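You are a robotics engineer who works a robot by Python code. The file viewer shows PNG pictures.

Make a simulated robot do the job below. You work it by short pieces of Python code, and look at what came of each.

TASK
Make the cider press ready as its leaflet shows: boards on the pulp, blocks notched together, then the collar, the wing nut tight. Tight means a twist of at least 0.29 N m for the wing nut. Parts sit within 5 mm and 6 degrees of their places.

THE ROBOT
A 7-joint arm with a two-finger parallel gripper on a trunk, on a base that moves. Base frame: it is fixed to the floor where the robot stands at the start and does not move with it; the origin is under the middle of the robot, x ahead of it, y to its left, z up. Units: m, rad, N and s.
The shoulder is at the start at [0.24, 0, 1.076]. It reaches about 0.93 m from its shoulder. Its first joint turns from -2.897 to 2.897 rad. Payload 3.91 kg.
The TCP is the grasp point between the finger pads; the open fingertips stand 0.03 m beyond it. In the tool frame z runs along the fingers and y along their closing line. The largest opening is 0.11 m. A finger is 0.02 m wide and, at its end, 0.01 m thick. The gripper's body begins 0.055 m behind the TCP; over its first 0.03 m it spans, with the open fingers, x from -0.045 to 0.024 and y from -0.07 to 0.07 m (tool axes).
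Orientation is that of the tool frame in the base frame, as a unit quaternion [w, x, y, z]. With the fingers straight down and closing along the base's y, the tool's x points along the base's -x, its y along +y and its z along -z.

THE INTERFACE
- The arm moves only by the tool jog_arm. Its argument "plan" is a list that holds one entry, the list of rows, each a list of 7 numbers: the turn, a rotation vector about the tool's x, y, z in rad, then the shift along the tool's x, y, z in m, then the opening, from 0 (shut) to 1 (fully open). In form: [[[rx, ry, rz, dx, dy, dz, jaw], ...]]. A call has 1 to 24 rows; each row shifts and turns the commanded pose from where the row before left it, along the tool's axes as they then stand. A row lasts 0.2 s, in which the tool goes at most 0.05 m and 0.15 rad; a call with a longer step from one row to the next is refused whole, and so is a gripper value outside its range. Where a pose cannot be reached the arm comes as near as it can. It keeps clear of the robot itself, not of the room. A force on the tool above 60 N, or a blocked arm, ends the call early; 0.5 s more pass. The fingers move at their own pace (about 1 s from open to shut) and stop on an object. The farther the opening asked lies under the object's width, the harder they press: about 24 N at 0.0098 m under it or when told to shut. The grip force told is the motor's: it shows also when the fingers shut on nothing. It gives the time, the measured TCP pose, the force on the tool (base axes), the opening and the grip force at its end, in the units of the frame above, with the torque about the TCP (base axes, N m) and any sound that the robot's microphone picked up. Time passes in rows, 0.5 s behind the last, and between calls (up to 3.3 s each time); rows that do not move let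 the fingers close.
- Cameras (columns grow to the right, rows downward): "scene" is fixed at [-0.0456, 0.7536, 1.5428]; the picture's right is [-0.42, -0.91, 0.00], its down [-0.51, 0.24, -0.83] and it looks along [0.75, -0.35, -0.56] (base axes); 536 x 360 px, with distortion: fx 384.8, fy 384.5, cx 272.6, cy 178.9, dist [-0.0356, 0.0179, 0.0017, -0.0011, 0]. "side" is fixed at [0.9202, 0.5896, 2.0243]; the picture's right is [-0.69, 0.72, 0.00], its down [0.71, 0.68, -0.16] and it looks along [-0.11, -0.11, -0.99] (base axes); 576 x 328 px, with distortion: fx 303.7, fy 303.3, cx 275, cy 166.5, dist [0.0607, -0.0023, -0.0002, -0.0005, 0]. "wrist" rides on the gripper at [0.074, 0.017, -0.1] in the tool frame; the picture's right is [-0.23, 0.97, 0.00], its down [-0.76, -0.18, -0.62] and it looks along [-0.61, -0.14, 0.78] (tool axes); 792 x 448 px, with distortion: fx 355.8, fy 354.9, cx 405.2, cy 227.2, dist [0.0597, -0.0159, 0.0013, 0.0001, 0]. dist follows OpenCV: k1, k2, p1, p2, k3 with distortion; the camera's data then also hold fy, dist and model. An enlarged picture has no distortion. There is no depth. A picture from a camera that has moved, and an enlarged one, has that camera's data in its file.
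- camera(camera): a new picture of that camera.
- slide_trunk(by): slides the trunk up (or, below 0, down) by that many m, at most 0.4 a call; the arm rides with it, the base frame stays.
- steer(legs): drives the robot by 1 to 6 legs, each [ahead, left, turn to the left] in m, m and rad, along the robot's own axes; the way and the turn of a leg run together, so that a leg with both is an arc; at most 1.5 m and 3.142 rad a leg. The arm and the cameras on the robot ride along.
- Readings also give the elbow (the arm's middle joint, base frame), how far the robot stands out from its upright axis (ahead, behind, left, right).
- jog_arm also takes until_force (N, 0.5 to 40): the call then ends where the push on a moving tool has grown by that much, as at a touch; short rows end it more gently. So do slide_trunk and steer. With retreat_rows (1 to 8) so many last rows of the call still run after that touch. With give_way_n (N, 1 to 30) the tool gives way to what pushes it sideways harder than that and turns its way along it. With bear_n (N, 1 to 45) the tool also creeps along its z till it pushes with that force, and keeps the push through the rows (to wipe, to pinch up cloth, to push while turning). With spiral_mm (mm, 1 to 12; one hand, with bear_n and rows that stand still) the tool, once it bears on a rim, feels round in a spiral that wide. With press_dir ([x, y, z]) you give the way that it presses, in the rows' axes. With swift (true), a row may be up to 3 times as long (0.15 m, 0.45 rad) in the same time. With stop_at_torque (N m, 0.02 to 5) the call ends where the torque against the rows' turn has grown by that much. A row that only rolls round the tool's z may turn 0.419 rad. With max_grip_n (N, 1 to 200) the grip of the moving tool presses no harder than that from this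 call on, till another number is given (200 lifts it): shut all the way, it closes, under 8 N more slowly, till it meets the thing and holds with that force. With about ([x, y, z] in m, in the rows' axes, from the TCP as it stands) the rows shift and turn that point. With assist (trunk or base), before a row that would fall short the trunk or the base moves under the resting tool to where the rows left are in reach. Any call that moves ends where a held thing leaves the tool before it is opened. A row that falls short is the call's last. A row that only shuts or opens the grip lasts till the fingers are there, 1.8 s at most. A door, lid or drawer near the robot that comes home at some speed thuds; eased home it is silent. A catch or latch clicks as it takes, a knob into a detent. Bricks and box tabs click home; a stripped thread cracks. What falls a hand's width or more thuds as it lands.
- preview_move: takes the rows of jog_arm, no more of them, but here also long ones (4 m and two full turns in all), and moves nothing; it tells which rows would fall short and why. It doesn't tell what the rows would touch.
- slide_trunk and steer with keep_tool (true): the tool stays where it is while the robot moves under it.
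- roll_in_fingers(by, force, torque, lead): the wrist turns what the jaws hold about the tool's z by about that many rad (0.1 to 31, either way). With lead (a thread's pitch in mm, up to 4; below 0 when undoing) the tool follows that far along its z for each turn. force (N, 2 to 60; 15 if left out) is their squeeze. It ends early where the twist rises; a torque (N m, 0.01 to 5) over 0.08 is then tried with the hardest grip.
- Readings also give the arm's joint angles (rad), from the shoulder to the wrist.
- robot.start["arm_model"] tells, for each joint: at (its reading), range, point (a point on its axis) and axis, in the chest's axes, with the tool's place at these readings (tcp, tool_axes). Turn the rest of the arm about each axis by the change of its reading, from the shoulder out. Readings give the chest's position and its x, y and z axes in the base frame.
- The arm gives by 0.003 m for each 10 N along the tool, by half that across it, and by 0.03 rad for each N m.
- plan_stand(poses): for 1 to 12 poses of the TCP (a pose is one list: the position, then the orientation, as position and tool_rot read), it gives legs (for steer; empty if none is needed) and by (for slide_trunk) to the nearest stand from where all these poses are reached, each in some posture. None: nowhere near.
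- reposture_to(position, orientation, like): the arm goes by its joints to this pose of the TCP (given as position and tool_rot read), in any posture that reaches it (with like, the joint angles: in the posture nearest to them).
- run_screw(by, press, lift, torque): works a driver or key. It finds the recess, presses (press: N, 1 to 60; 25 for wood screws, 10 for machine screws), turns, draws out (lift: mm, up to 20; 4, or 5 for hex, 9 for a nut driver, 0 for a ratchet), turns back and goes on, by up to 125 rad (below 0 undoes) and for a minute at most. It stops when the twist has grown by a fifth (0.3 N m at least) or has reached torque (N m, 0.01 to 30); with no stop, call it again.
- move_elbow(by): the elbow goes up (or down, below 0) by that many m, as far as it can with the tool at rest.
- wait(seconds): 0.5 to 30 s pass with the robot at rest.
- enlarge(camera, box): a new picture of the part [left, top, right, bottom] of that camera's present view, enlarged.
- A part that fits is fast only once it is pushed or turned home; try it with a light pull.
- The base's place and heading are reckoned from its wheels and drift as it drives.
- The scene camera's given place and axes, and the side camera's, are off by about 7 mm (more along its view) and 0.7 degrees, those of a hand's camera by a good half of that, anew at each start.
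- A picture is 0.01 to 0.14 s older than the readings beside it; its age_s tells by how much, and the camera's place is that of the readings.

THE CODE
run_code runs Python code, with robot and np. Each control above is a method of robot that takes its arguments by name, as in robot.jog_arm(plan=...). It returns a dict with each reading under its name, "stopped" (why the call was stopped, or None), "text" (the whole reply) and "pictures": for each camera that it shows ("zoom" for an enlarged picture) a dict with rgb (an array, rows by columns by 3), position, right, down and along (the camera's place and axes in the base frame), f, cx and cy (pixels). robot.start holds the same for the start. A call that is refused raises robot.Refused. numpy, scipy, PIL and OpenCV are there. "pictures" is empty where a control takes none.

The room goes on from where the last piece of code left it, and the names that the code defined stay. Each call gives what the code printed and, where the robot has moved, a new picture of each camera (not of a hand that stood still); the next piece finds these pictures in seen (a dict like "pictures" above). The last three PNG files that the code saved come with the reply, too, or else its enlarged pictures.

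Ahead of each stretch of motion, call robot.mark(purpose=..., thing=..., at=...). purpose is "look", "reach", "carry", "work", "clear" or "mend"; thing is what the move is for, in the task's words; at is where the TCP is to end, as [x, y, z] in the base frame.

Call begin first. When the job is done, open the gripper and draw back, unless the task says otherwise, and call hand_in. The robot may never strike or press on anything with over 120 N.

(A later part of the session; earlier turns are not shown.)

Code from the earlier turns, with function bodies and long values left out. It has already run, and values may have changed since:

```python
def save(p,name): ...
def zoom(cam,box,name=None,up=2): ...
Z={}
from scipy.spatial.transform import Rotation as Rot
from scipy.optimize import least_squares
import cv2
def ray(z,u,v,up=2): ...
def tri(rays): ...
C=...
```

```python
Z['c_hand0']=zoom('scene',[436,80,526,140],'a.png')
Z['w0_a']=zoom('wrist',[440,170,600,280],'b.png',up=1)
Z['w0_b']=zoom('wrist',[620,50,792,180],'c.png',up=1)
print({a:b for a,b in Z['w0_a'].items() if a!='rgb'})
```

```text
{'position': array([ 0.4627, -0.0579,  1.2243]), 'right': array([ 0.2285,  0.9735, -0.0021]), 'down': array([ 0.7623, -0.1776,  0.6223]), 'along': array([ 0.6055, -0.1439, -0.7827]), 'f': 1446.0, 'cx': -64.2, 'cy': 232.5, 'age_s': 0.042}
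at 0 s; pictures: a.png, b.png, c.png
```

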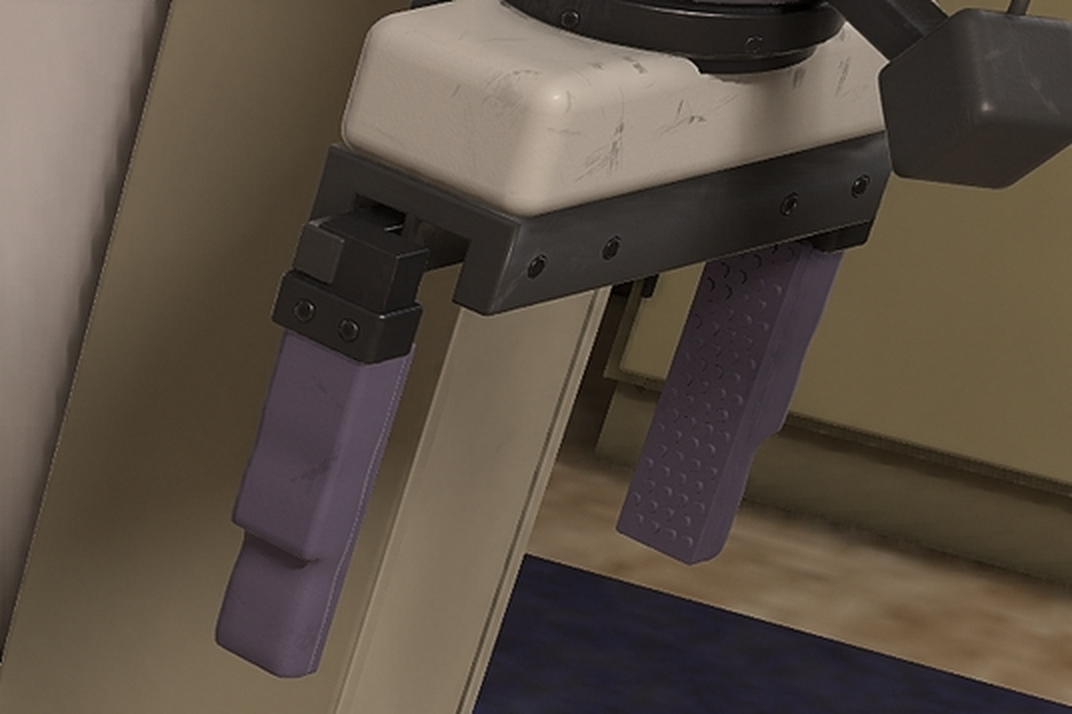

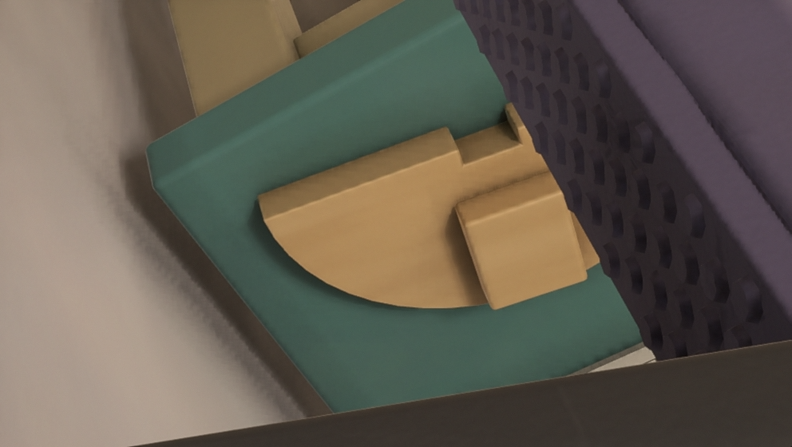

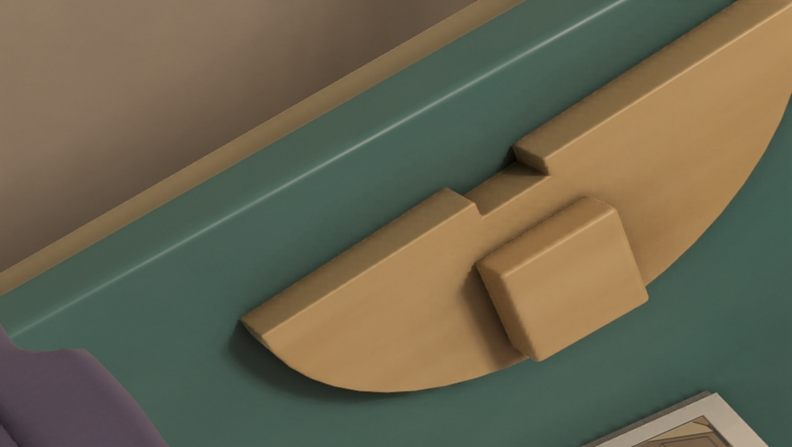

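```python
UP={k:2 for k in Z}; UP['w0_a']=1; UP['w0_b']=1
C['B1_c1'].append(('w0_a',265,221))
C['B1_h1'].append(('w0_a',466,228)); C['B1_h4'].append(('w0_a',494,310)); C['B1_h3'].append(('w0_a',588,278))
C['B2_c1'].append(('w0_b',261,338)); C['B2_h1'].append(('w0_b',501,275)); C['B2_h2'].append(('w0_b',615,208)); C['B2_h3'].append(('w0_b',649,299)); C['B2_h4'].append(('w0_b',538,362))
def camof(k): return {'s':0,'c':1,'w':2}[k[0]]
def corr(z,x6):
    # correction in camera's own axes: rotation (3) and shift (3)
    R=np.array([z['right'],z['down'],z['along']]).T
    R2=R@Rot.from_rotvec(x6[:3]).as_matrix()
    z2=dict(z); z2['position']=np.array(z['position'])+R@x6[3:6]; z2['right'],z2['down'],z2['along']=R2.T
    return z2
def proj(z,P,up=2):
    P=np.atleast_2d(P); R=np.array([z['right'],z['down'],z['along']])
    q=(P-z['position'])@R.T; x=q[:,0]/q[:,2]; y=q[:,1]/q[:,2]
    if 'dist' in z:
        k1,k2,p1,p2,k3=z['dist']; r2=x*x+y*y; s=1+k1*r2+k2*r2*r2+k3*r2**3
        x,y=x*s+2*p1*x*y+p2*(r2+2*x*x), y*s+p1*(r2+2*y*y)+2*p2*x*y
    uv=np.c_[x*z['f']+z['cx'],y*z.get('fy',z['f'])+z['cy']]
    return (uv+0.5)*up-0.5
names=list(C)
P0=np.array([tri([ray(Z[a],u,w,UP[a]) for a,u,w in C[k]])[0] for k in names])
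groups=[[k for k in names if '_c' in k and k[0]=='B'],[k for k in names if '_h' in k],[k for k in names if k[0] in 'LU'],['rib1','rib2']]
tcp0=np.array([0.536,-0.075,1.1253])
known=[('c_hand0',617,531,tcp0+[0.01,-0.055,-0.03]),('c_hand0',692,566,tcp0+[-0.01,-0.055,-0.03]),('c_hand0',214,645,tcp0+[0.01,0.065,-0.03]),('c_hand0',316,675,tcp0+[-0.01,0.055,-0.03])]
for a,u,v,p in known: print(proj(Z[a],p),u,v)
def res(x):
    cams=x[:18].reshape(3,6); P=x[18:].reshape(-1,3); r=[]
    Zc={k:corr(Z[k],cams[camof(k)]) for k in Z}
    for i,k in enumerate(names):
        for a,u,w in C[k]: r+=list((proj(Zc[a],P[i],UP[a])[0]-[u,w])/1.5)
    for a,u,w,p in known: r+=list((proj(Zc[a],p,UP[a])[0]-[u,w])/5)
    for g in groups:
        zz=np.array([P[names.index(k),2] for k in g]); r+=list((zz-zz.mean())/0.0002)
    sig=np.array([0.008,0.008,0.008,0.004,0.004,0.007])
    r+=list(cams[0]/sig)+list(cams[1]/sig)+list(cams[2]/(sig*0.6))
    return np.array(r)
s=least_squares(res,np.r_[np.zeros(18),P0.ravel()],x_scale=0.001)
cams=s.x[:18].reshape(3,6); PP=dict(zip(names,s.x[18:].reshape(-1,3)))
print(cams, np.sqrt(np.mean(s.fun**2)))
for k in names: print(k,PP[k])
cov=np.linalg.inv(s.jac.T@s.jac); print(np.sqrt(np.diag(cov))[18+3*names.index('rod'):][:3])
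```

```text
[[528.3874 533.2835]] 617 531
[[603.0959 569.4638]] 692 566
[[133.4879 637.7721]] 214 645
[[239.7682 667.8659]] 316 675
[[-0.0052  0.001  -0.0018  0.0021  0.0009 -0.0044]
 [-0.001  -0.0116  0.0061  0.0003 -0.0063  0.0094]
 [-0.0037  0.0017  0.0017 -0.0004  0.0017 -0.0032]] 0.4680180949915353
B1_c1 [ 0.8599 -0.0098  0.7511]
B1_c2 [0.8177 0.1723 0.7511]
B1_h1 [0.8679 0.0684 0.7671]
B1_h2 [0.8591 0.1061 0.7671]
B1_h3 [0.9079 0.1186 0.767 ]
B1_h4 [0.9173 0.0794 0.767 ]
B2_c1 [0.7754 0.237  0.7512]
B2_c2 [0.6786 0.3969 0.7511]
B2_h1 [0.7587 0.3135 0.7671]
B2_h2 [0.7388 0.3468 0.7671]
B2_h3 [0.7825 0.3735 0.767 ]
B2_h4 [0.8028 0.3398 0.767 ]
L1_a [0.6636 0.428  0.7648]
L1_b [0.6026 0.5655 0.7648]
L1_c [0.6314 0.5784 0.7648]
L1_d [0.6924 0.441  0.7648]
U1_a [0.7094 0.4738 0.7648]
U1_b [0.6422 0.6085 0.7648]
U1_c [0.6703 0.6228 0.7648]
U1_d [0.7376 0.4879 0.7648]
U2_a [0.6666 0.7399 0.7648]
U2_b [0.6544 0.7692 0.7648]
U2_c [0.794  0.8241 0.7648]
U2_d [0.8064 0.7949 0.7648]
L2_a [1.0067 0.7925 0.7648]
L2_d [1.0365 0.8044 0.7648]
rod [0.881  0.6536 1.0798]
rib1 [0.8081 0.6227 0.9856]
rib2 [0.9542 0.6847 0.9856]
[0.0031 0.0029 0.0019]
at 0 s; pictures: none, as the robot has not moved
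```

```python
def ZC(k): return corr(Z[k],cams[camof(k)])
def onz(k,u,v,h):
    o,d=ray(ZC(k),u,v,UP.get(k,2)); return o+d*(h-o[2])/d[2]
def T2(*obs): return tri([ray(ZC(a),u,w,UP.get(a,2)) for a,u,w in obs])
# table height from block bottom corner
def zbelow(k,u,v,p):
    o,d=ray(ZC(k),u,v,UP.get(k,2)); t=((p[:2]-o[:2])@d[:2])/(d[:2]@d[:2]); return o+d*t
print(zbelow('c_blocks',247,604,PP['U1_b']),zbelow('c_blocks',478,666,PP['L1_b']),zbelow('c_blocks',993,220,PP['B2_c2']),zbelow('c_bl2',589,665,PP['U2_b']))
zt=0.7315
tc=[onz('s_all',u,v,zt) for u,v in [(381,196),(762,335),(680,590),(274,433)]]
for t in tc: print('table',t)
d=tc[1]-tc[0]; th=np.arctan2(d[1],d[0])-np.pi/2; print(np.degrees(th))
def tb(p,th=th): 
    p=np.array(p); return np.r_[np.cos(th)*p[0]+np.sin(th)*p[1],-np.sin(th)*p[0]+np.cos(th)*p[1],p[2:]]
for t in tc: print('table',tb(t))
for k in names: print(k,tb(PP[k]))
for n,o in {'leafTL':[('s_all',499,421),('c_all',407,266)],'leafTR':[('s_all',265,333),('c_all',579,189)],'leafBL':[('s_all',538,353),('c_all',483,437)],'leafBR':[('s_all',353,286),('c_all',636,331)],
 'door floor':[('s_all',470,211),('c_all',822,640)]}.items():
    p,e=T2(*o); print(n,p,tb(p),e[0])
print('collar',tb(onz('s_back',170,166,zt+0.04)),tb(onz('s_back',178,163,zt+0.01)))
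print('nut',tb(onz('s_back',514,356,zt+0.035)))
print('door floor',[tb(onz('c_all',u,v,0)) for u,v in [(762,657),(795,680),(822,640)]],tb(onz('s_all',470,211,0)))
print('feet',[onz('s_robot',u,v,0.01) for u,v in [(551,226),(668,120),(803,237),(696,355)]])
print('wood right',tb(onz('s_all',1086,300,0)),onz('s_all',1086,300,0))
# shelf post vertical edge: planes from both cameras
def vline(k,pts):
    z=ZC(k); return z['position'][:2],[np.degrees(np.arctan2(*ray(z,u,v)[1][1::-1])) for u,v in pts]
print(vline('s_all',[(729,448),(1150,500)]),vline('c_all',[(2,102),(248,712)]))
for h in (0.4,0.73,1.0,1.3): print(h,tb(onz('s_all',729,448,h)),tb(onz('s_all',1150,500,h)),tb(onz('s_all',680,592,h)))
```

```text
[0.6422 0.6088 0.7339] [0.6027 0.5659 0.7333] [0.6785 0.3968 0.734 ] [0.6544 0.7689 0.7334]
table [ 0.8461 -0.0519  0.7315]
table [0.4957 0.7585 0.7315]
table [0.9991 0.981  0.7315]
table [1.3557 0.1632 0.7315]
23.383396258872725
table [ 0.756  -0.3834  0.7315]
table [0.756  0.4994 0.7315]
table [1.3064 0.5039 0.7315]
table [ 1.3091 -0.3882  0.7315]
B1_c1 [ 0.7854 -0.3503  0.7511]
B1_c2 [ 0.8189 -0.1664  0.7511]
B1_h1 [ 0.8238 -0.2817  0.7671]
B1_h2 [ 0.8306 -0.2435  0.7671]
B1_h3 [ 0.8804 -0.2515  0.767 ]
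B1_h4 [ 0.8735 -0.2912  0.767 ]
B2_c1 [ 0.8058 -0.0902  0.7512]
B2_c2 [0.7804 0.095  0.7511]
B2_h1 [ 0.8208 -0.0134  0.7671]
B2_h2 [0.8157 0.0251 0.7671]
B2_h3 [0.8664 0.0323 0.767 ]
B2_h4 [ 0.8717 -0.0067  0.767 ]
L1_a [0.7789 0.1295 0.7648]
L1_b [0.7776 0.2799 0.7648]
L1_c [0.8091 0.2803 0.7648]
L1_d [0.8106 0.13   0.7648]
U1_a [0.8392 0.1533 0.7648]
U1_b [0.8309 0.3037 0.7648]
U1_c [0.8624 0.3056 0.7648]
U1_d [0.8706 0.1551 0.7648]
U2_a [0.9054 0.4146 0.7648]
U2_b [0.9059 0.4463 0.7648]
U2_c [1.0559 0.4413 0.7648]
U2_d [1.0557 0.4096 0.7648]
L2_a [1.2386 0.3278 0.7648]
L2_d [1.2706 0.327  0.7648]
rod [1.068  0.2502 1.0798]
rib1 [0.9889 0.2508 0.9856]
rib2 [1.1476 0.2498 0.9856]
leafTL [0.9936 0.5061 1.0073] [1.1128 0.0702 1.0073] 4.5141895799109594e-05
leafTR [1.1637 0.119  1.0033] [ 1.1153 -0.3526  1.0033] 0.0007835283452900448
leafBL [0.8562 0.4458 0.7463] [0.9628 0.0694 0.7463] 0.002663148308801378
leafBR [1.0266 0.0585 0.7461] [ 0.9655 -0.3538  0.7461] 5.315605989293951e-05
door floor [ 0.6256 -0.154   0.123 ] [ 0.5131 -0.3896  0.123 ] 0.045204590698127
collar [1.2342 0.0151 0.7715] [1.2352 0.0144 0.7415]
nut [1.26   0.2051 0.7665]
door floor [array([ 0.5856, -0.3951,  0.    ]), array([ 0.503 , -0.3916,  0.    ]), array([ 0.5024, -0.5278,  0.    ])] [ 0.5158 -0.3925  0.    ]
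feet [array([ 0.1356, -0.1713,  0.01  ]), array([-0.147, -0.162,  0.01 ]), array([-0.149 ,  0.1526,  0.01  ]), array([0.1334, 0.1657, 0.01  ])]
wood right [0.0766 1.6659 0.    ] [-0.5908  1.5595  0.    ]
(array([0.9199, 0.5922]), [np.float64(125.9557809607325), np.float64(126.69384474154982)]) (array([-0.0355,  0.7485]), [np.float64(10.53652158862566), np.float64(10.834078509768373)])
0.4 [0.9871 0.5922 0.4   ] [0.7315 1.6488 0.4   ] [1.369  0.5886 0.4   ]
0.73 [1.0058 0.5083 0.73  ] [0.802  1.3509 0.73  ] [1.3103 0.5055 0.73  ]
1.0 [1.0211 0.4398 1.    ] [0.8597 1.1071 1.    ] [1.2623 0.4375 1.    ]
1.3 [1.0381 0.3635 1.3   ] [0.9237 0.8362 1.3   ] [1.2089 0.3619 1.3   ]
at 0 s; pictures: none, as the robot has not moved
```

```python
Z['s_corner']=zoom('side',[0,170,170,266],'a.png')
Z['c_corner']=zoom('scene',[190,0,360,114],'b.png')
Z['c_wrist0']=zoom('scene',[400,10,536,140],'c.png')
for k in Z: UP.setdefault(k,2)
# gripper face at tool x=+0.024 -> base x = 0.536-0.024
def onx(k,u,v,x):
    o,d=ray(ZC(k),u,v,UP.get(k,2)); return o+d*(x-o[0])/d[0]
for u,v in [(524,222),(487,316),(868,222),(889,132),(537,266),(612,247),(790,204),(860,186)]:
    print([onx('c_hand0',u,v,0.536-xx)-tcp0 for xx in (0.024,0.02)])
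Z['w0']=robot.start['pictures']['wrist'];UP['w0']=1
for (u,v),(u2,v2) in zip([(537,266),(612,247),(790,204),(860,186),(487,316),(524,222)],[(629,290),(502,308),(242,347),(146,362),(665,250),(738,360)]):
    p,e=T2(('c_hand0',u,v),('w0',u2,v2)); print(p-tcp0,e[0])
```

```text
[array([-0.024 ,  0.0551,  0.0756]), array([-0.02  ,  0.0495,  0.0731])]
[array([-0.024 ,  0.0574,  0.0564]), array([-0.02  ,  0.0518,  0.0538])]
[array([-0.024 , -0.0507,  0.0563]), array([-0.02  , -0.0571,  0.0537])]
[array([-0.024 , -0.047 ,  0.0763]), array([-0.02  , -0.0534,  0.0738])]
[array([-0.024 ,  0.0472,  0.065 ]), array([-0.02  ,  0.0416,  0.0624])]
[array([-0.024 ,  0.0267,  0.0652]), array([-0.02  ,  0.0209,  0.0626])]
[array([-0.024 , -0.0237,  0.0651]), array([-0.02  , -0.0299,  0.0625])]
[array([-0.024 , -0.0439,  0.0653]), array([-0.02  , -0.0503,  0.0628])]
[-0.0209  0.0424  0.0625] 0.00041213903713843984
[-0.021   0.0219  0.0628] 0.00038251601307767377
[-0.0222 -0.0267  0.0637] 0.00025266825077230293
[-0.0239 -0.0445  0.0649] 0.0003108847151370993
[-0.0203  0.0522  0.054 ] 1.8869176741149058e-05
[-0.0201  0.0502  0.0741] 0.0007498534622962339
at 0 s; pictures: a.png, b.png, c.png
```

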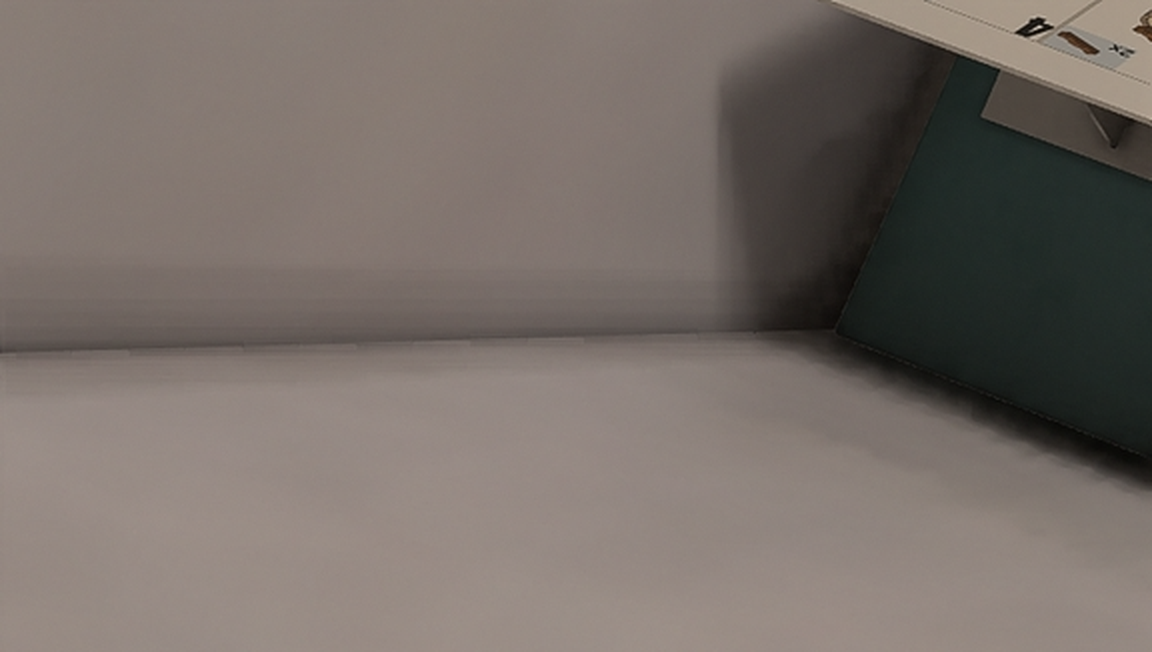

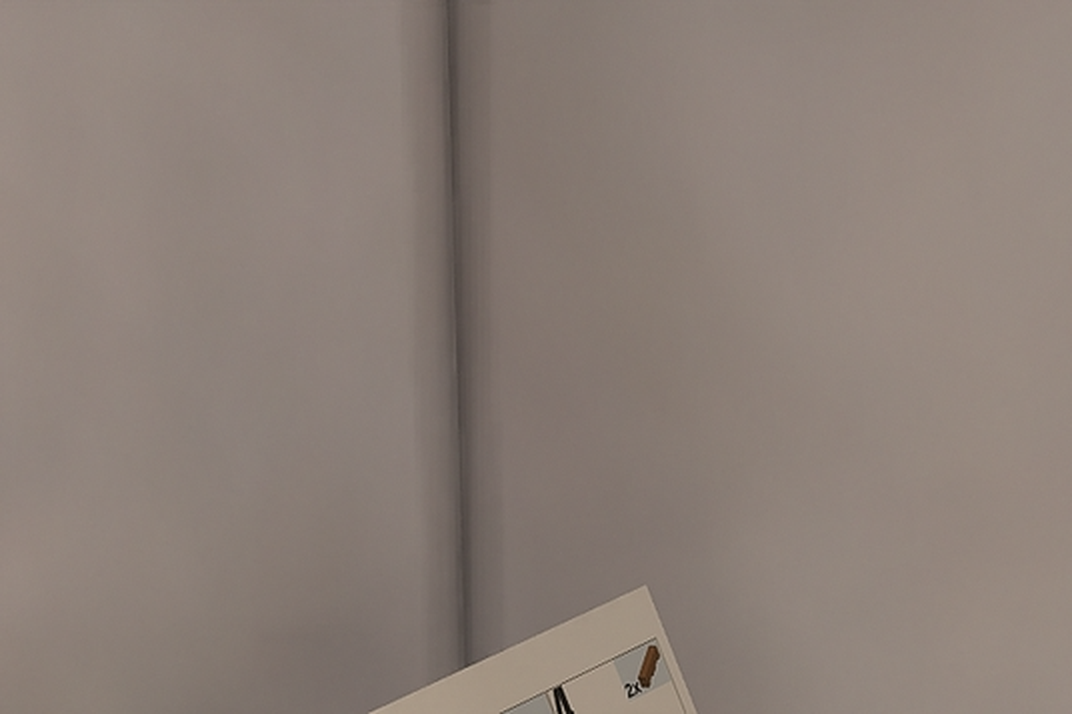

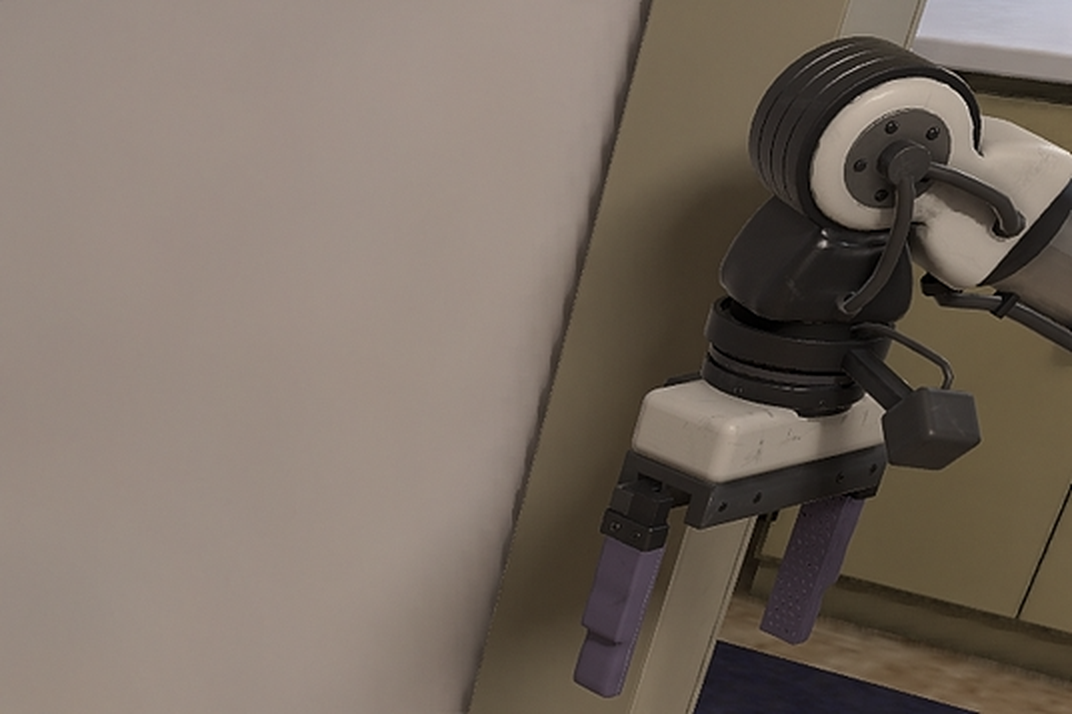

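```python
def vint(k1,p1,k2,p2):
    o1,d1=ray(ZC(k1),*p1);o2,d2=ray(ZC(k2),*p2)
    t=np.linalg.solve(np.c_[d1[:2],-d2[:2]],o2[:2]-o1[:2]); return o1+d1*t[0]
print('corner',tb(vint('s_corner',(0,353),'c_corner',(449,0))),tb(vint('s_corner',(830,329),'c_corner',(467,660))))
print('post',tb(vint('s_all',(729,448),'c_all',(248,712))),tb(vint('s_all',(1150,500),'c_all',(2,102))))
AM=robot.start['arm_model']; q0=np.array(AM['at']); QR=np.array(AM['range'])
def fk(q):
    R=np.eye(3); t=np.zeros(3); pts=[]
    for i in range(7):
        a=np.array(AM['axis'][i]); a/=np.linalg.norm(a); p=np.array(AM['point'][i])
        pts.append(R@p+t)
        Ri=Rot.from_rotvec(a*(q[i]-q0[i])).as_matrix()
        t=R@(p-Ri@p)+t; R=R@Ri
    return R@np.array(AM['tcp'])+t, R@np.array(AM['tool_axes']).T, np.array(pts)
p,R,pts=fk(np.zeros(7)); print(p,R,pts)
def bt(p,th=th): return tb(p,-th)
def Rdown(yaw): return Rot.from_euler('z',yaw).as_matrix()@np.diag([-1.,1,-1])
def quat(R): x,y,z,w=Rot.from_matrix(R).as_quat(); return [w,x,y,z]
def Rq(q): return Rot.from_quat([q[1],q[2],q[3],q[0]]).as_matrix()
poses=[((0.85,-0.267,0.783),0),((0.794,0.205,0.77),90),((1.255,0.40,0.77),90),((1.234,0.015,0.78),0),((1.26,0.205,0.78),90),((1.068,0.25,1.15),0),((0.98,0.428,0.77),0)]
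r=robot.plan_stand(poses=[list(bt(p))+quat(Rdown(th+np.radians(y))) for p,y in poses]); print(r['text'])
r=robot.preview_move(plan=[[[0,0,0,0,0.2,0,1]]]); print(r['text'],r.keys())
```

```text
corner [ 1.3201 -0.4085  1.2942] [ 1.3224 -0.4117  0.6819]
post [0.9993 0.5376 0.6149] [0.9951 0.5345 1.6342]
[ 0.1001 -0.0001 -0.925 ] [[-1.      0.0002  0.0001]
 [ 0.0002  1.     -0.0001]
 [-0.0001 -0.0001 -1.    ]] [[ 0.1     0.      0.1   ]
 [ 0.1     0.      0.    ]
 [ 0.1     0.     -0.1081]
 [ 0.1353  0.     -0.36  ]
 [ 0.1    -0.     -0.4752]
 [ 0.1001 -0.0001 -0.72  ]
 [ 0.1001 -0.0001 -0.79  ]]
legs: None
by: None
every row is in reach dict_keys(['stopped', 'text', 'every row is in reach', 'pictures'])
at 0 s; pictures: scene, wrist, side
```

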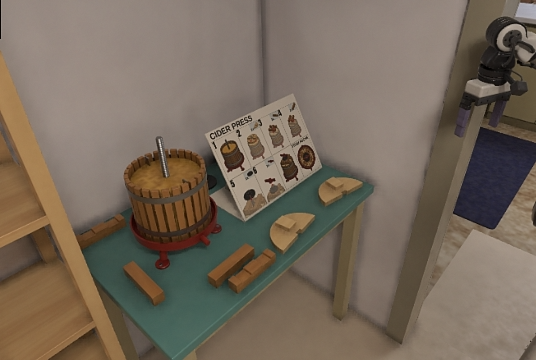

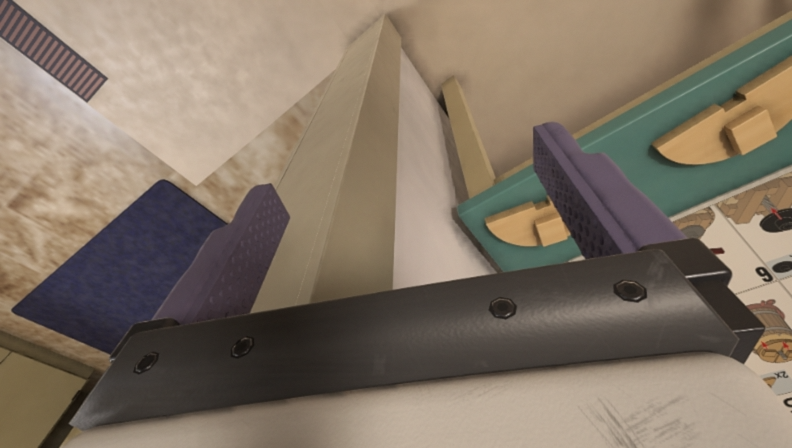

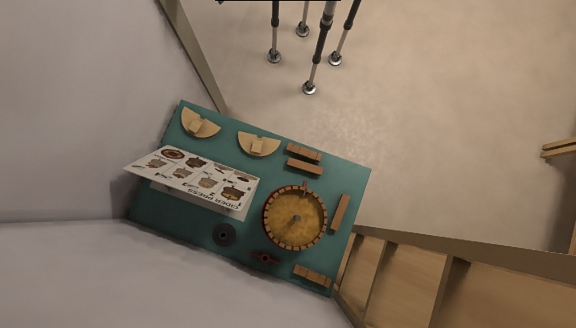

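```python
def ps(poses):
    r=robot.plan_stand(poses=[list(bt(p))+quat(Rdown(th+np.radians(y))) for p,y in poses])
    if r.get('legs') is None: return r['text']
    x=np.zeros(3)
    return r['text']
for s_ in [[0],[2],[3],[4],[2,3,4],[2,3,4,5],[0,1,5,6],[1,2,5,6],[0,2],[1,2],[1,4]]:
    print(s_,ps([poses[i] for i in s_]).replace('\n',' '))
```

```text
[0] legs: [[0.075, 0.075, 0.0]] by: 0.0
[2] legs: [[0.375, 0.375, 0.0], [0.0, 0.0, 0.262]] by: -0.1
[3] legs: [[0.375, 0.3, 0.0]] by: 0.0
[4] legs: [[0.375, 0.375, 0.0]] by: 0.0
[2, 3, 4] legs: [[0.375, 0.375, 0.0], [0.0, 0.0, 0.262]] by: 0.0
[2, 3, 4, 5] legs: [[0.375, 0.375, 0.0], [0.0, 0.0, 0.262]] by: 0.0
[0, 1, 5, 6] legs: [[0.375, 0.225, 0.0]] by: 0.0
[1, 2, 5, 6] legs: [[0.225, 0.525, 0.0], [0.0, 0.0, 0.524]] by: 0.0
[0, 2] legs: [[0.375, 0.375, 0.0], [0.0, 0.0, 0.262]] by: 0.0
[1, 2] legs: [[0.225, 0.525, 0.0], [0.0, 0.0, 0.524]] by: 0.0
[1, 4] legs: [[0.45, 0.225, 0.0]] by: 0.0
at 0 s; pictures: scene, wrist, side
```

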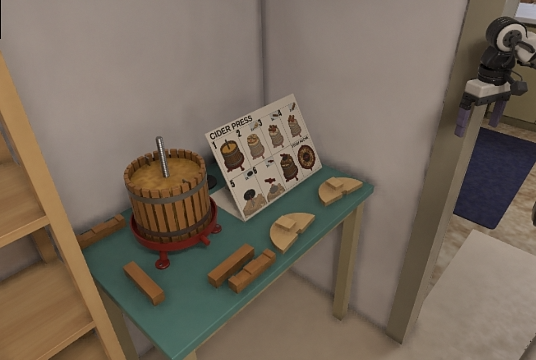

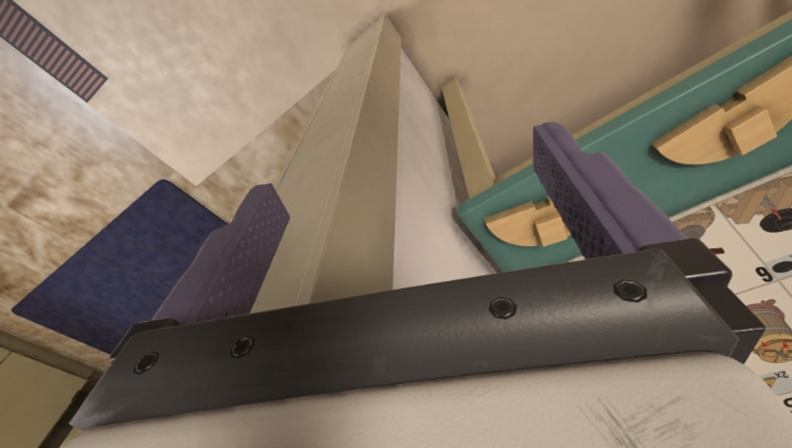

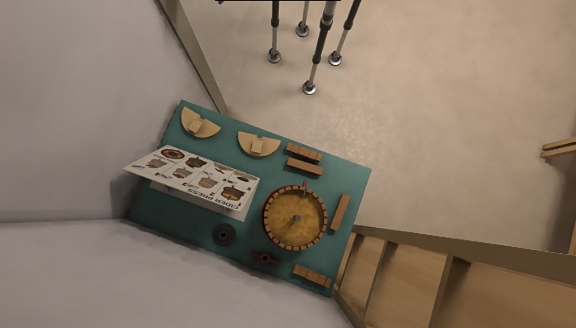

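```python
def Rz(a): c,s=np.cos(a),np.sin(a); return np.array([[c,-s,0],[s,c,0],[0,0,1.]])
def Ry(a): c,s=np.cos(a),np.sin(a); return np.array([[c,0,s],[0,1.,0],[-s,0,c]])
def Rx(a): c,s=np.cos(a),np.sin(a); return np.array([[1.,0,0],[0,c,-s],[0,s,c]])
# axes at zero
def axes0():
    R=np.eye(3);out=[]
    for i in range(7):
        a=np.array(AM['axis'][i]); out.append(R@a); R=R@Rot.from_rotvec(a/np.linalg.norm(a)*(-q0[i])).as_matrix()
    return np.array(out)
AX=np.round(axes0()); print(AX)
PT=np.array([[.1,0,.1],[.1,0,0],[.1,0,-.108],[.1353,0,-.36],[.1,0,-.475],[.1,0,-.72],[.1,0,-.79]])
def fkj(q):
    R=np.eye(3);t=np.zeros(3);pts=[];ax=[]
    for i in range(7):
        a=AX[i];p=PT[i];pts.append(R@p+t);ax.append(R@a)
        Ri=Rz(a[2]*q[i]) if a[2] else Ry(a[1]*q[i])
        t=R@(p-Ri@p)+t;R=R@Ri
    P=R@np.array([.1,0,-.925])+t;pts=np.array(pts);ax=np.array(ax)
    return P,R@np.diag([-1.,1,-1]),pts,np.r_[np.cross(ax,P-pts).T,ax.T]
def ik(P,R,q,fix=None,it=60):
    q=np.array(q,float)
    for _ in range(it):
        p,r,pts,J=fkj(q); e=np.r_[P-p,0.3*Rot.from_matrix(R@r.T).as_rotvec()]
        if np.linalg.norm(e)<1e-4: return q,True
        J=J*np.array([1,1,1,.3,.3,.3])[:,None]
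        if fix is not None: J[:,fix]=0
        dq=J.T@np.linalg.solve(J@J.T+1e-4*np.eye(6),e); m=np.abs(dq).max()
        q=q+dq*min(1,0.3/m); q[:6]=np.clip(q[:6],QR[:6,0],QR[:6,1])
    return q,False
def dbox(P,lo,hi): return np.linalg.norm(np.maximum(np.maximum(np.array(lo)-P,P-np.array(hi)),0),axis=-1)
def dcyl(P,c,r,zt_): return np.hypot(np.maximum(np.linalg.norm(P[...,:2]-c,axis=-1)-r,0),np.maximum(P[...,2]-zt_,0))
PC=np.array([1.068,0.25])
def dleaf(P):
    A=np.array([0.963,0.746]);B=np.array([1.114,1.006]);d=B-A
    t=np.clip(((P[...,[0,2]]-A)@d)/(d@d),0,1); e=np.linalg.norm(P[...,[0,2]]-A-t[...,None]*d,axis=-1)
    return np.hypot(e,np.maximum(np.maximum(P[...,1]-0.07,-0.354-P[...,1]),0))
def dist(P,stack=True):
    return {'press':dcyl(P,PC,0.108,0.99).min(),'stack':dcyl(P,PC,0.09,1.035 if stack else 0.9).min(),'rod':dcyl(P,PC,0.012,1.08).min(),'leaf':dleaf(P).min(),'back':(1.321-P[...,0]).min(),'right':dbox(P,[0.5,-0.53,0],[2,-0.39,3]).min(),'shelf':dbox(P,[0.995,0.53,0],[2,2,3]).min()}
def armclear(q,chest,stack=True):
    p,R,pts,J=fkj(q); pts=pts+chest; p=p+chest; L=np.linspace(0,1,15)[:,None]
    out=[]
    for n,a,b,r in [('upper',pts[1],pts[3],0.065),('fore',pts[4],pts[5],0.045),('elb',pts[3],pts[4],0.06),('wrist',pts[5],p-R[:,2]*0.1,0.042),('cam',p+R@[0.074,0.017,-0.1],p+R@[0.09,0.02,-0.12],0.022)]:
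        d=dist(a+(b-a)*L,stack); k=min(d,key=d.get); out.append((round(d[k]-r,3),n,k))
    return sorted(out)
for b0 in (0.18,0.25,0.32):
  for zc in (1.076,1.16):
    chest=np.array([0.40+0.14,b0,zc]); print('--- stand',b0,zc)
    for n,P,y in [('L2',(1.255,0.40,0.775),90),('collar',(1.234,0.015,0.78),0),('nut',(1.26,0.205,0.78),90)]:
        s=n
        for q3 in (-2.5,-2.2,-1.9,-1.57,1.57,1.9,2.2,2.5):
            sg=np.sign(q3)
            q,ok=ik(np.array(P)-chest,Rdown(np.radians(y)),[-sg*0.3,1.6,q3,1.0,-sg*(np.pi-abs(q3))*-1,1.0,0],fix=2)
            c=[c for c in armclear(q,chest,n!='L2') if c[1] in('upper','fore','elb')][0]
            s+=f' | {q3}: {c[0]} {c[2]}' if ok else ' | x'
        print(s)
```

```text
[[ 0.  0. -1.]
 [-0. -1.  0.]
 [-0. -0. -1.]
 [-0. -1.  0.]
 [ 0. -0. -1.]
 [-0. -1.  0.]
 [ 0. -0. -1.]]
--- stand 0.18 1.076
L2 | -2.5: -0.027 rod | -2.2: -0.045 rod | -1.9: -0.03 rod | -1.57: -0.049 press | 1.57: 0.021 back | 1.9: 0.021 back | 2.2: 0.021 back | 2.5: 0.021 back
collar | -2.5: 0.011 leaf | -2.2: -0.005 leaf | -1.9: -0.027 leaf | -1.57: -0.042 leaf | 1.57: -0.065 stack | 1.9: -0.041 rod | 2.2: -0.004 rod | 2.5: 0.025 leaf
nut | -2.5: 0.007 stack | -2.2: 0.012 stack | -1.9: -0.004 leaf | -1.57: -0.03 leaf | 1.57: -0.06 stack | 1.9: -0.045 stack | 2.2: -0.034 stack | 2.5: -0.02 stack
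--- stand 0.18 1.16
L2 | -2.5: -0.012 rod | -2.2: -0.037 rod | -1.9: -0.042 rod | -1.57: -0.042 rod | 1.57: 0.021 press | 1.9: 0.021 back | 2.2: 0.021 back | 2.5: 0.021 back
collar | -2.5: 0.017 leaf | -2.2: 0.001 leaf | -1.9: -0.021 leaf | -1.57: -0.039 leaf | 1.57: -0.06 stack | 1.9: -0.033 rod | 2.2: 0.008 rod | 2.5: 0.031 leaf
nut | -2.5: 0.013 stack | -2.2: 0.014 stack | -1.9: 0.008 leaf | -1.57: -0.016 leaf | 1.57: -0.06 stack | 1.9: -0.045 stack | 2.2: -0.029 stack | 2.5: -0.013 stack
--- stand 0.25 1.076
L2 | -2.5: -0.012 rod | -2.2: -0.044 rod | -1.9: -0.04 rod | -1.57: -0.053 press | 1.57: -0.013 shelf | 1.9: -0.01 shelf | 2.2: 0.01 shelf | 2.5: 0.021 back
collar | -2.5: 0.005 leaf | -2.2: -0.011 leaf | -1.9: -0.031 leaf | -1.57: -0.039 leaf | 1.57: -0.065 stack | 1.9: -0.052 rod | 2.2: -0.02 rod | 2.5: 0.022 leaf
nut | -2.5: -0.002 stack | -2.2: -0.002 stack | -1.9: -0.001 press | -1.57: -0.015 press | 1.57: -0.051 press | 1.9: -0.045 stack | 2.2: -0.029 stack | 2.5: -0.018 stack
--- stand 0.25 1.16
L2 | -2.5: 0.002 rod | -2.2: -0.032 rod | -1.9: -0.049 rod | -1.57: -0.051 rod | 1.57: 0.002 shelf | 1.9: -0.0 shelf | 2.2: 0.014 shelf | 2.5: 0.021 back
collar | -2.5: 0.011 leaf | -2.2: -0.004 leaf | -1.9: -0.024 leaf | -1.57: -0.044 leaf | 1.57: -0.06 stack | 1.9: -0.041 rod | 2.2: -0.004 rod | 2.5: 0.028 leaf
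nut | -2.5: 0.004 stack | -2.2: 0.002 stack | -1.9: -0.001 stack | -1.57: -0.019 press | 1.57: -0.051 stack | 1.9: -0.041 stack | 2.2: -0.023 stack | 2.5: -0.011 stack
--- stand 0.32 1.076
L2 | -2.5: 0.0 rod | -2.2: -0.042 rod | -1.9: -0.057 rod | -1.57: -0.055 press | 1.57: -0.052 shelf | 1.9: -0.05 shelf | 2.2: -0.028 shelf | 2.5: 0.008 shelf
collar | -2.5: -0.004 leaf | -2.2: -0.018 leaf | -1.9: -0.035 leaf | -1.57: -0.042 leaf | 1.57: -0.065 stack | 1.9: -0.052 rod | 2.2: -0.033 rod | 2.5: 0.003 rod
nut | -2.5: -0.013 stack | -2.2: -0.018 stack | -1.9: -0.018 stack | -1.57: -0.034 press | 1.57: -0.041 press | 1.9: -0.033 stack | 2.2: -0.026 stack | 2.5: -0.018 stack
--- stand 0.32 1.16
L2 | -2.5: 0.012 rod | -2.2: -0.029 rod | -1.9: -0.06 rod | -1.57: -0.06 rod | 1.57: -0.037 shelf | 1.9: -0.041 shelf | 2.2: -0.025 shelf | 2.5: 0.006 shelf
collar | -2.5: 0.003 leaf | -2.2: -0.01 leaf | -1.9: -0.025 leaf | -1.57: -0.043 leaf | 1.57: -0.06 stack | 1.9: -0.036 rod | 2.2: -0.013 rod | 2.5: 0.018 rod
nut | -2.5: -0.006 stack | -2.2: -0.013 stack | -1.9: -0.021 stack | -1.57: -0.029 press | 1.57: -0.042 stack | 1.9: -0.035 stack | 2.2: -0.02 stack | 2.5: -0.01 stack
at 0 s; pictures: none, as the robot has not moved
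```

```python
for P in [(1.35,0.1,0.8),(1.45,0.1,0.8),(1.55,0.1,0.8),(1.7,0.1,0.8),(0.9,-0.9,0.8)]:
    r=robot.plan_stand(poses=[list(bt(P))+quat(Rdown(th))]); 
    print(P,r['text'].replace('\n',' '), tb(np.array(r['legs'][0])) if r.get('legs') is not None and len(r['legs']) else None)
```

```text
(1.35, 0.1, 0.8) legs: [[0.525, 0.225, 0.0], [0.0, 0.0, 0.262]] by: 0.0 [ 0.5712 -0.0018  0.    ]
(1.45, 0.1, 0.8) legs: [[0.525, 0.225, 0.0], [0.0, 0.0, 0.262]] by: 0.0 [ 0.5712 -0.0018  0.    ]
(1.55, 0.1, 0.8) legs: None by: None None
(1.7, 0.1, 0.8) legs: None by: None None
(0.9, -0.9, 0.8) legs: [[0.375, -0.525, 0.0]] by: 0.0 [ 0.1358 -0.6307  0.    ]
at 0 s; pictures: scene, wrist, side
```

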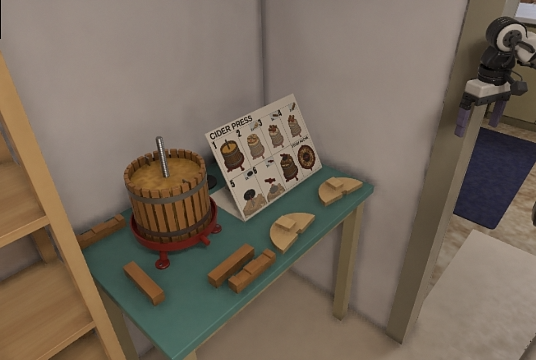

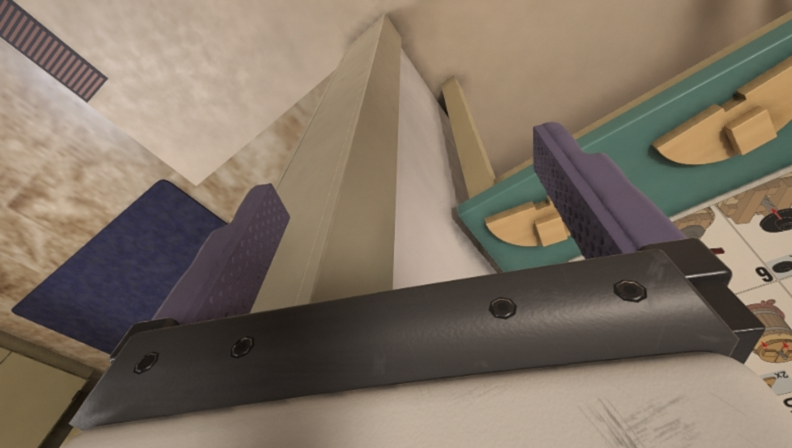

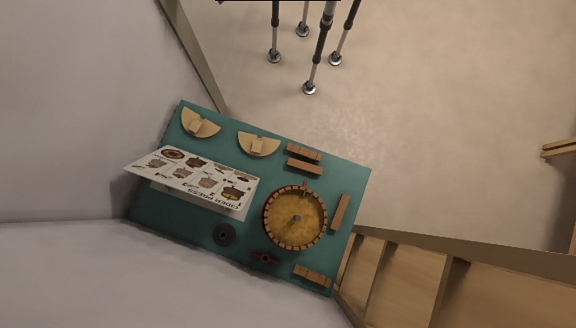

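```python
import time
print('leg',tb(onz('c_all',688,630,0)),tb(onz('c_all',672,634,0)),tb(onz('c_all',656,622,0)))
def best(P,y,sh,stack,q3s=(-2.5,-2.3,-2.1,-1.8,-1.5)):
    chest=np.array(sh)-[0.1,0,0]; out=[]
    d=np.array(P)-sh; az=np.arctan2(d[1],d[0])
    for q3 in q3s:
        q,ok=ik(np.array(P)-chest,Rdown(np.radians(y)),[-az+0.4,1.6,q3,1.2,-(np.pi-abs(q3)),1.0,0],fix=2,it=40)
        if ok:
            c=[c for c in armclear(q,chest,stack) if c[1] in('upper','fore','elb')]
            p,R,pts,J=fkj(q);pts=pts+chest;L=np.linspace(0,1,15)[:,None]
            dd=dist(pts[4]+(pts[5]-pts[4])*L,stack);dd.pop('back')
            out.append(round(min(dd.values())-0.045,3))
        else: out.append(None)
    return out
t=time.time()
for sh in [(0.62,0.36,1.16),(0.66,0.38,1.16),(0.66,0.42,1.16),(0.70,0.42,1.16),(0.62,0.46,1.16),(0.68,0.48,1.16),(0.72,0.3,1.16)]:
    print(sh,'L2',best((1.255,0.44,0.78),-90,np.array(sh),False),best((1.255,0.36,0.78),-90,np.array(sh),False),'dist L1 %.3f B1 %.3f'%(np.linalg.norm(np.array([0.794,0.165,0.985])-sh),np.linalg.norm(np.array([0.852,-0.267,0.988])-sh)))
for sh in [(0.70,0.42,1.16),(0.72,0.3,1.16),(0.74,0.2,1.16),(0.76,0.15,1.16),(0.78,0.1,1.16),(0.78,0.0,1.16)]:
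    print(sh,'collar',best((1.234,0.015,0.78),0,np.array(sh),True),'nut',best((1.26,0.205,0.78),90,np.array(sh),True))
print(time.time()-t)
```

```text
leg [ 0.7514 -0.3442  0.    ] [ 0.7737 -0.31    0.    ] [ 0.8209 -0.3125  0.    ]
(0.62, 0.36, 1.16) L2 [np.float64(0.045), np.float64(0.028), np.float64(0.006), np.float64(-0.01), np.float64(-0.029)] [np.float64(0.01), np.float64(-0.014), np.float64(-0.039), np.float64(-0.045), np.float64(-0.045)] dist L1 0.315 B1 0.690
(0.66, 0.38, 1.16) L2 [np.float64(0.045), np.float64(0.032), np.float64(0.0), np.float64(-0.025), np.float64(-0.04)] [np.float64(0.025), np.float64(0.0), np.float64(-0.026), np.float64(-0.035), np.float64(-0.045)] dist L1 0.308 B1 0.696
(0.66, 0.42, 1.16) L2 [np.float64(0.045), np.float64(0.037), np.float64(0.005), np.float64(-0.018), np.float64(-0.041)] [np.float64(0.026), np.float64(-0.001), np.float64(-0.031), np.float64(-0.045), np.float64(-0.045)] dist L1 0.337 B1 0.734
(0.7, 0.42, 1.16) L2 [np.float64(0.045), np.float64(0.043), np.float64(0.005), np.float64(-0.028), np.float64(-0.045)] [np.float64(0.032), np.float64(0.012), np.float64(-0.018), np.float64(-0.032), np.float64(-0.045)] dist L1 0.323 B1 0.724
(0.62, 0.46, 1.16) L2 [np.float64(0.045), np.float64(0.043), np.float64(0.027), np.float64(-0.001), np.float64(-0.028)] [np.float64(0.019), np.float64(0.004), np.float64(-0.014), np.float64(-0.02), np.float64(-0.035)] dist L1 0.385 B1 0.782
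(0.68, 0.48, 1.16) L2 [np.float64(0.045), np.float64(0.045), np.float64(0.012), np.float64(-0.009), np.float64(-0.045)] [np.float64(0.028), np.float64(0.006), np.float64(-0.028), np.float64(-0.045), np.float64(-0.045)] dist L1 0.378 B1 0.786
(0.72, 0.3, 1.16) L2 [np.float64(0.045), np.float64(0.045), np.float64(0.027), np.float64(-0.009), np.float64(-0.045)] [np.float64(0.035), np.float64(0.025), np.float64(0.011), np.float64(-0.021), np.float64(-0.045)] dist L1 0.233 B1 0.607
(0.7, 0.42, 1.16) collar [np.float64(0.004), np.float64(-0.005), np.float64(-0.014), np.float64(-0.03), np.float64(-0.042)] nut [np.float64(-0.003), np.float64(-0.011), np.float64(-0.021), np.float64(-0.038), np.float64(-0.045)]
(0.72, 0.3, 1.16) collar [np.float64(0.023), np.float64(0.011), np.float64(-0.005), np.float64(-0.033), np.float64(-0.038)] nut [np.float64(0.022), np.float64(0.02), np.float64(0.016), np.float64(-0.006), np.float64(-0.021)]
(0.74, 0.2, 1.16) collar [np.float64(0.036), np.float64(0.023), np.float64(0.004), np.float64(-0.035), np.float64(-0.04)] nut [np.float64(0.036), np.float64(0.034), np.float64(0.032), np.float64(-0.02), np.float64(-0.044)]
(0.76, 0.15, 1.16) collar [np.float64(0.044), np.float64(0.031), np.float64(0.01), np.float64(-0.038), np.float64(-0.041)] nut [np.float64(0.039), np.float64(0.039), np.float64(0.038), np.float64(-0.017), np.float64(-0.036)]
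(0.78, 0.1, 1.16) collar [np.float64(0.052), np.float64(0.04), np.float64(0.018), np.float64(-0.041), np.float64(-0.041)] nut [np.float64(0.042), np.float64(0.042), np.float64(0.042), np.float64(-0.003), np.float64(-0.014)]
(0.78, 0.0, 1.16) collar [np.float64(0.06), np.float64(0.052), np.float64(0.034), np.float64(-0.041), np.float64(-0.043)] nut [np.float64(0.043), np.float64(0.043), np.float64(0.044), np.float64(0.028), np.float64(0.008)]
0.25161266326904297
at 0 s; pictures: none, as the robot has not moved
```

```python
def simlegs(legs,x=(0,0,0)):
    x=np.array(x,float);out=[x.copy()]
    for l in legs:
        for i in range(50):
            x[:2]+=Rz(x[2]+l[2]/100)[:2,:2]@np.array(l[:2])/50; x[2]+=l[2]/50; out.append(x.copy())
    return np.array(out)
def arc(d,t): return list(Rz(-t/2)[:2,:2]@np.array(d[:2])/np.sinc(t/2/np.pi))+[t]
for legs in ([arc(bt([0.28,0.16]),th)],[arc(bt([0.12,0.16]),th),[0.16,0,0]],[arc(bt([0.28,0.2]),th)]):
    X=simlegs(legs)
    for n,p in [('elbow',[0.35,-0.333,1.2]),('hand',[0.536,-0.075,1.2])]:
        E=np.array([tb(Rz(x[2])@p+[x[0],x[1],0]) for x in X]); print(np.round(legs,3).tolist(),n,dbox(E,[0.5,-0.53,0],[2,-0.39,3]).min())
# pulp height, rod diameter, rim
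print('rod base',zbelow('c_press',527,383,PP['rod']))
for u,v in [(550,334),(598,334)]: print(tb(onz('s_press',u,v,1.076)))
for u,v in [(498,383),(555,380),(436,82),(495,76)]: print(tb(zbelow('c_press',u,v,PP['rod'])))
print('stave',T2(('s_press',(650),(86)),('c_press',709,452)),T2(('s_press',693,106),('c_press',657,475)))
for u,v in [(321,302),(785,300),(553,92),(560,577),(553,67),(560,605)]: p=tb(onz('s_press',u,v,0.988)); print(p,np.linalg.norm(p[:2]-PC))
for n,pts,h in [('collar disc',[(80,165),(275,162)],0.743),('collar hub',[(133,166),(207,166),(151,166),(191,166)],0.767),('nut',[(475,357),(554,357),(495,356),(534,356),(392,316),(637,391)],0.765)]:
    print(n,[tb(onz('s_back',u,v,h)) for u,v in pts])
```

```text
[[0.243, 0.215, 0.408]] elbow 0.09052034340098948
[[0.243, 0.215, 0.408]] hand 0.11482695180757233
[[0.086, 0.182, 0.408], [0.16, 0.0, 0.0]] elbow 0.1588240014046979
[[0.086, 0.182, 0.408], [0.16, 0.0, 0.0]] hand 0.11482695180757233
[[0.235, 0.254, 0.408]] elbow 0.10736923001830098
[[0.235, 0.254, 0.408]] hand 0.11482695180757233
rod base [0.881  0.6539 0.9618]
[1.0709 0.242  1.076 ]
[1.0647 0.2586 1.076 ]
[1.0725 0.2584 0.9639]
[1.0638 0.2429 0.961 ]
[1.0724 0.2582 1.0747]
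[1.0639 0.243  1.0735]
stave (array([0.7827, 0.6143, 0.9847]), [np.float64(0.001215818553006684), np.float64(0.0012158185530067847)]) (array([0.7766, 0.6321, 0.9855]), [np.float64(0.0007830028913016315), np.float64(0.0007830028913014275)])
[1.0906 0.1571 0.988 ] 0.0955820792829396
[1.0242 0.3319 0.988 ] 0.09292255713278712
[0.9782 0.2157 0.988 ] 0.09610615875751885
[1.1581 0.2841 0.988 ] 0.09631514172089803
[0.9686 0.2122 0.988 ] 0.10632441529388123
[1.1682 0.2878 0.988 ] 0.10709566463657884
collar disc [array([ 1.2531, -0.031 ,  0.743 ]), array([1.2175, 0.06  , 0.743 ])]
collar hub [array([ 1.2412, -0.0025,  0.767 ]), array([1.2284, 0.0316, 0.767 ]), array([1.2381, 0.0058, 0.767 ]), array([1.2312, 0.0242, 0.767 ])]
nut [array([1.2673, 0.1875, 0.765 ]), array([1.2538, 0.2236, 0.765 ]), array([1.2634, 0.1965, 0.765 ]), array([1.2568, 0.2143, 0.765 ]), array([1.2634, 0.1426, 0.765 ]), array([1.2546, 0.267 , 0.765 ])]
at 0 s; pictures: none, as the robot has not moved
```

```python
robot.mark(purpose='reach',thing='first board',at=[float(v) for v in bt([0.816,0.085,1.21])])
r=robot.steer(legs=[[0.086,0.182,0.408],[0.16,0,0]]); print(r['text'])
if not r['stopped']:
    r=robot.slide_trunk(by=0.085); print(r['text'])
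last=r
```

```text
time_s: 3.4
position: [0.7163, 0.4067, 1.1246]
tool_rot: [0.0, -0.203, 0.979, 0.0]
contact_force: [-0.5, -0.2, 0.4]
ft_torque: [-0.02, 0.0, 0.01]
grip_width: 0.1101
finger_force: 0.0
joint angles: [1.33, 1.74, -0.873, 2.175, -0.986, 2.011, -2.101]
elbow: [0.6515, 0.0956, 1.1576]
trunk travel left (down, up): [-0.591, 0.091]
robot x, y, heading: [0.1971, 0.2627, 0.41]
stands out: [0.586, 0.34, 0.34, 0.402]
chest position: [0.3246, 0.3185, 1.0767]
chest axes: [[0.9178, 0.3969, -0.0003], [-0.3969, 0.9178, 0.0], [0.0003, 0.0002, 1.0]]
time_s: 5.0
position: [0.719, 0.4074, 1.2103]
tool_rot: [0.0, -0.203, 0.979, 0.0]
contact_force: [0.7, 0.2, 0.0]
ft_torque: [0.0, 0.06, -0.01]
grip_width: 0.1101
finger_force: 0.1
joint angles: [1.33, 1.742, -0.873, 2.173, -0.986, 2.009, -2.101]
elbow: [0.651, 0.0959, 1.244]
trunk travel left (down, up): [-0.676, 0.006]
robot x, y, heading: [0.1976, 0.2629, 0.41]
stands out: [0.586, 0.34, 0.34, 0.402]
chest position: [0.3254, 0.3176, 1.1608]
chest axes: [[0.9178, 0.3969, -0.0002], [-0.3969, 0.9178, 0.0], [0.0002, 0.0001, 1.0]]
at 5 s; pictures: scene, wrist, side
```

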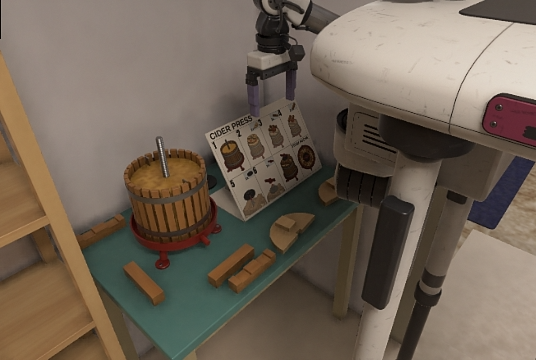

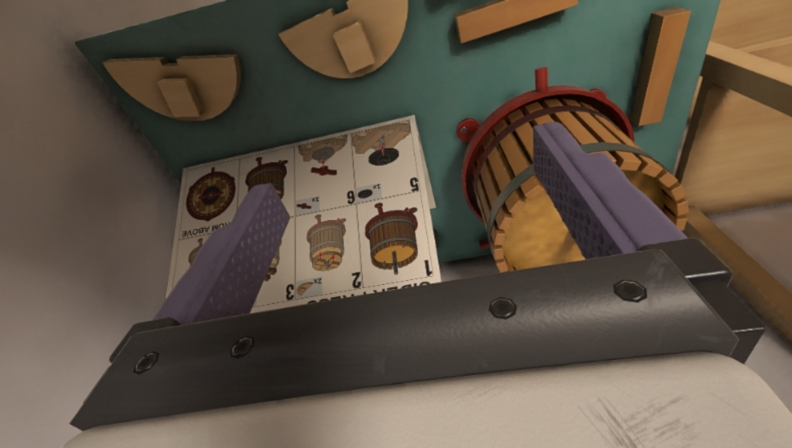

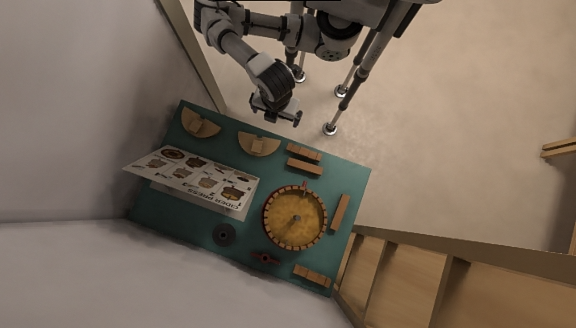

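```python
def zz(key,cam,box,name):
    up=1 if cam=='wrist' else 2
    Z[key]=zoom(cam,box,name,up); UP[key]=up
    return Z[key]
zz('w1_a','wrist',[90,0,420,140],'a.png')
zz('w1_b','wrist',[440,0,720,160],'b.png')
zz('c_hand1','scene',[228,62,318,122],'c.png')
R1=last
print(Z['w1_a']['position'],seen['wrist']['position'],Z['w1_a']['along'],seen['wrist']['along'])
```

```text
[0.645  0.3943 1.3095] [0.645  0.3943 1.3095] [ 0.6122  0.1116 -0.7829] [ 0.6122  0.1116 -0.7829]
at 5 s; pictures: a.png, b.png, c.png
```

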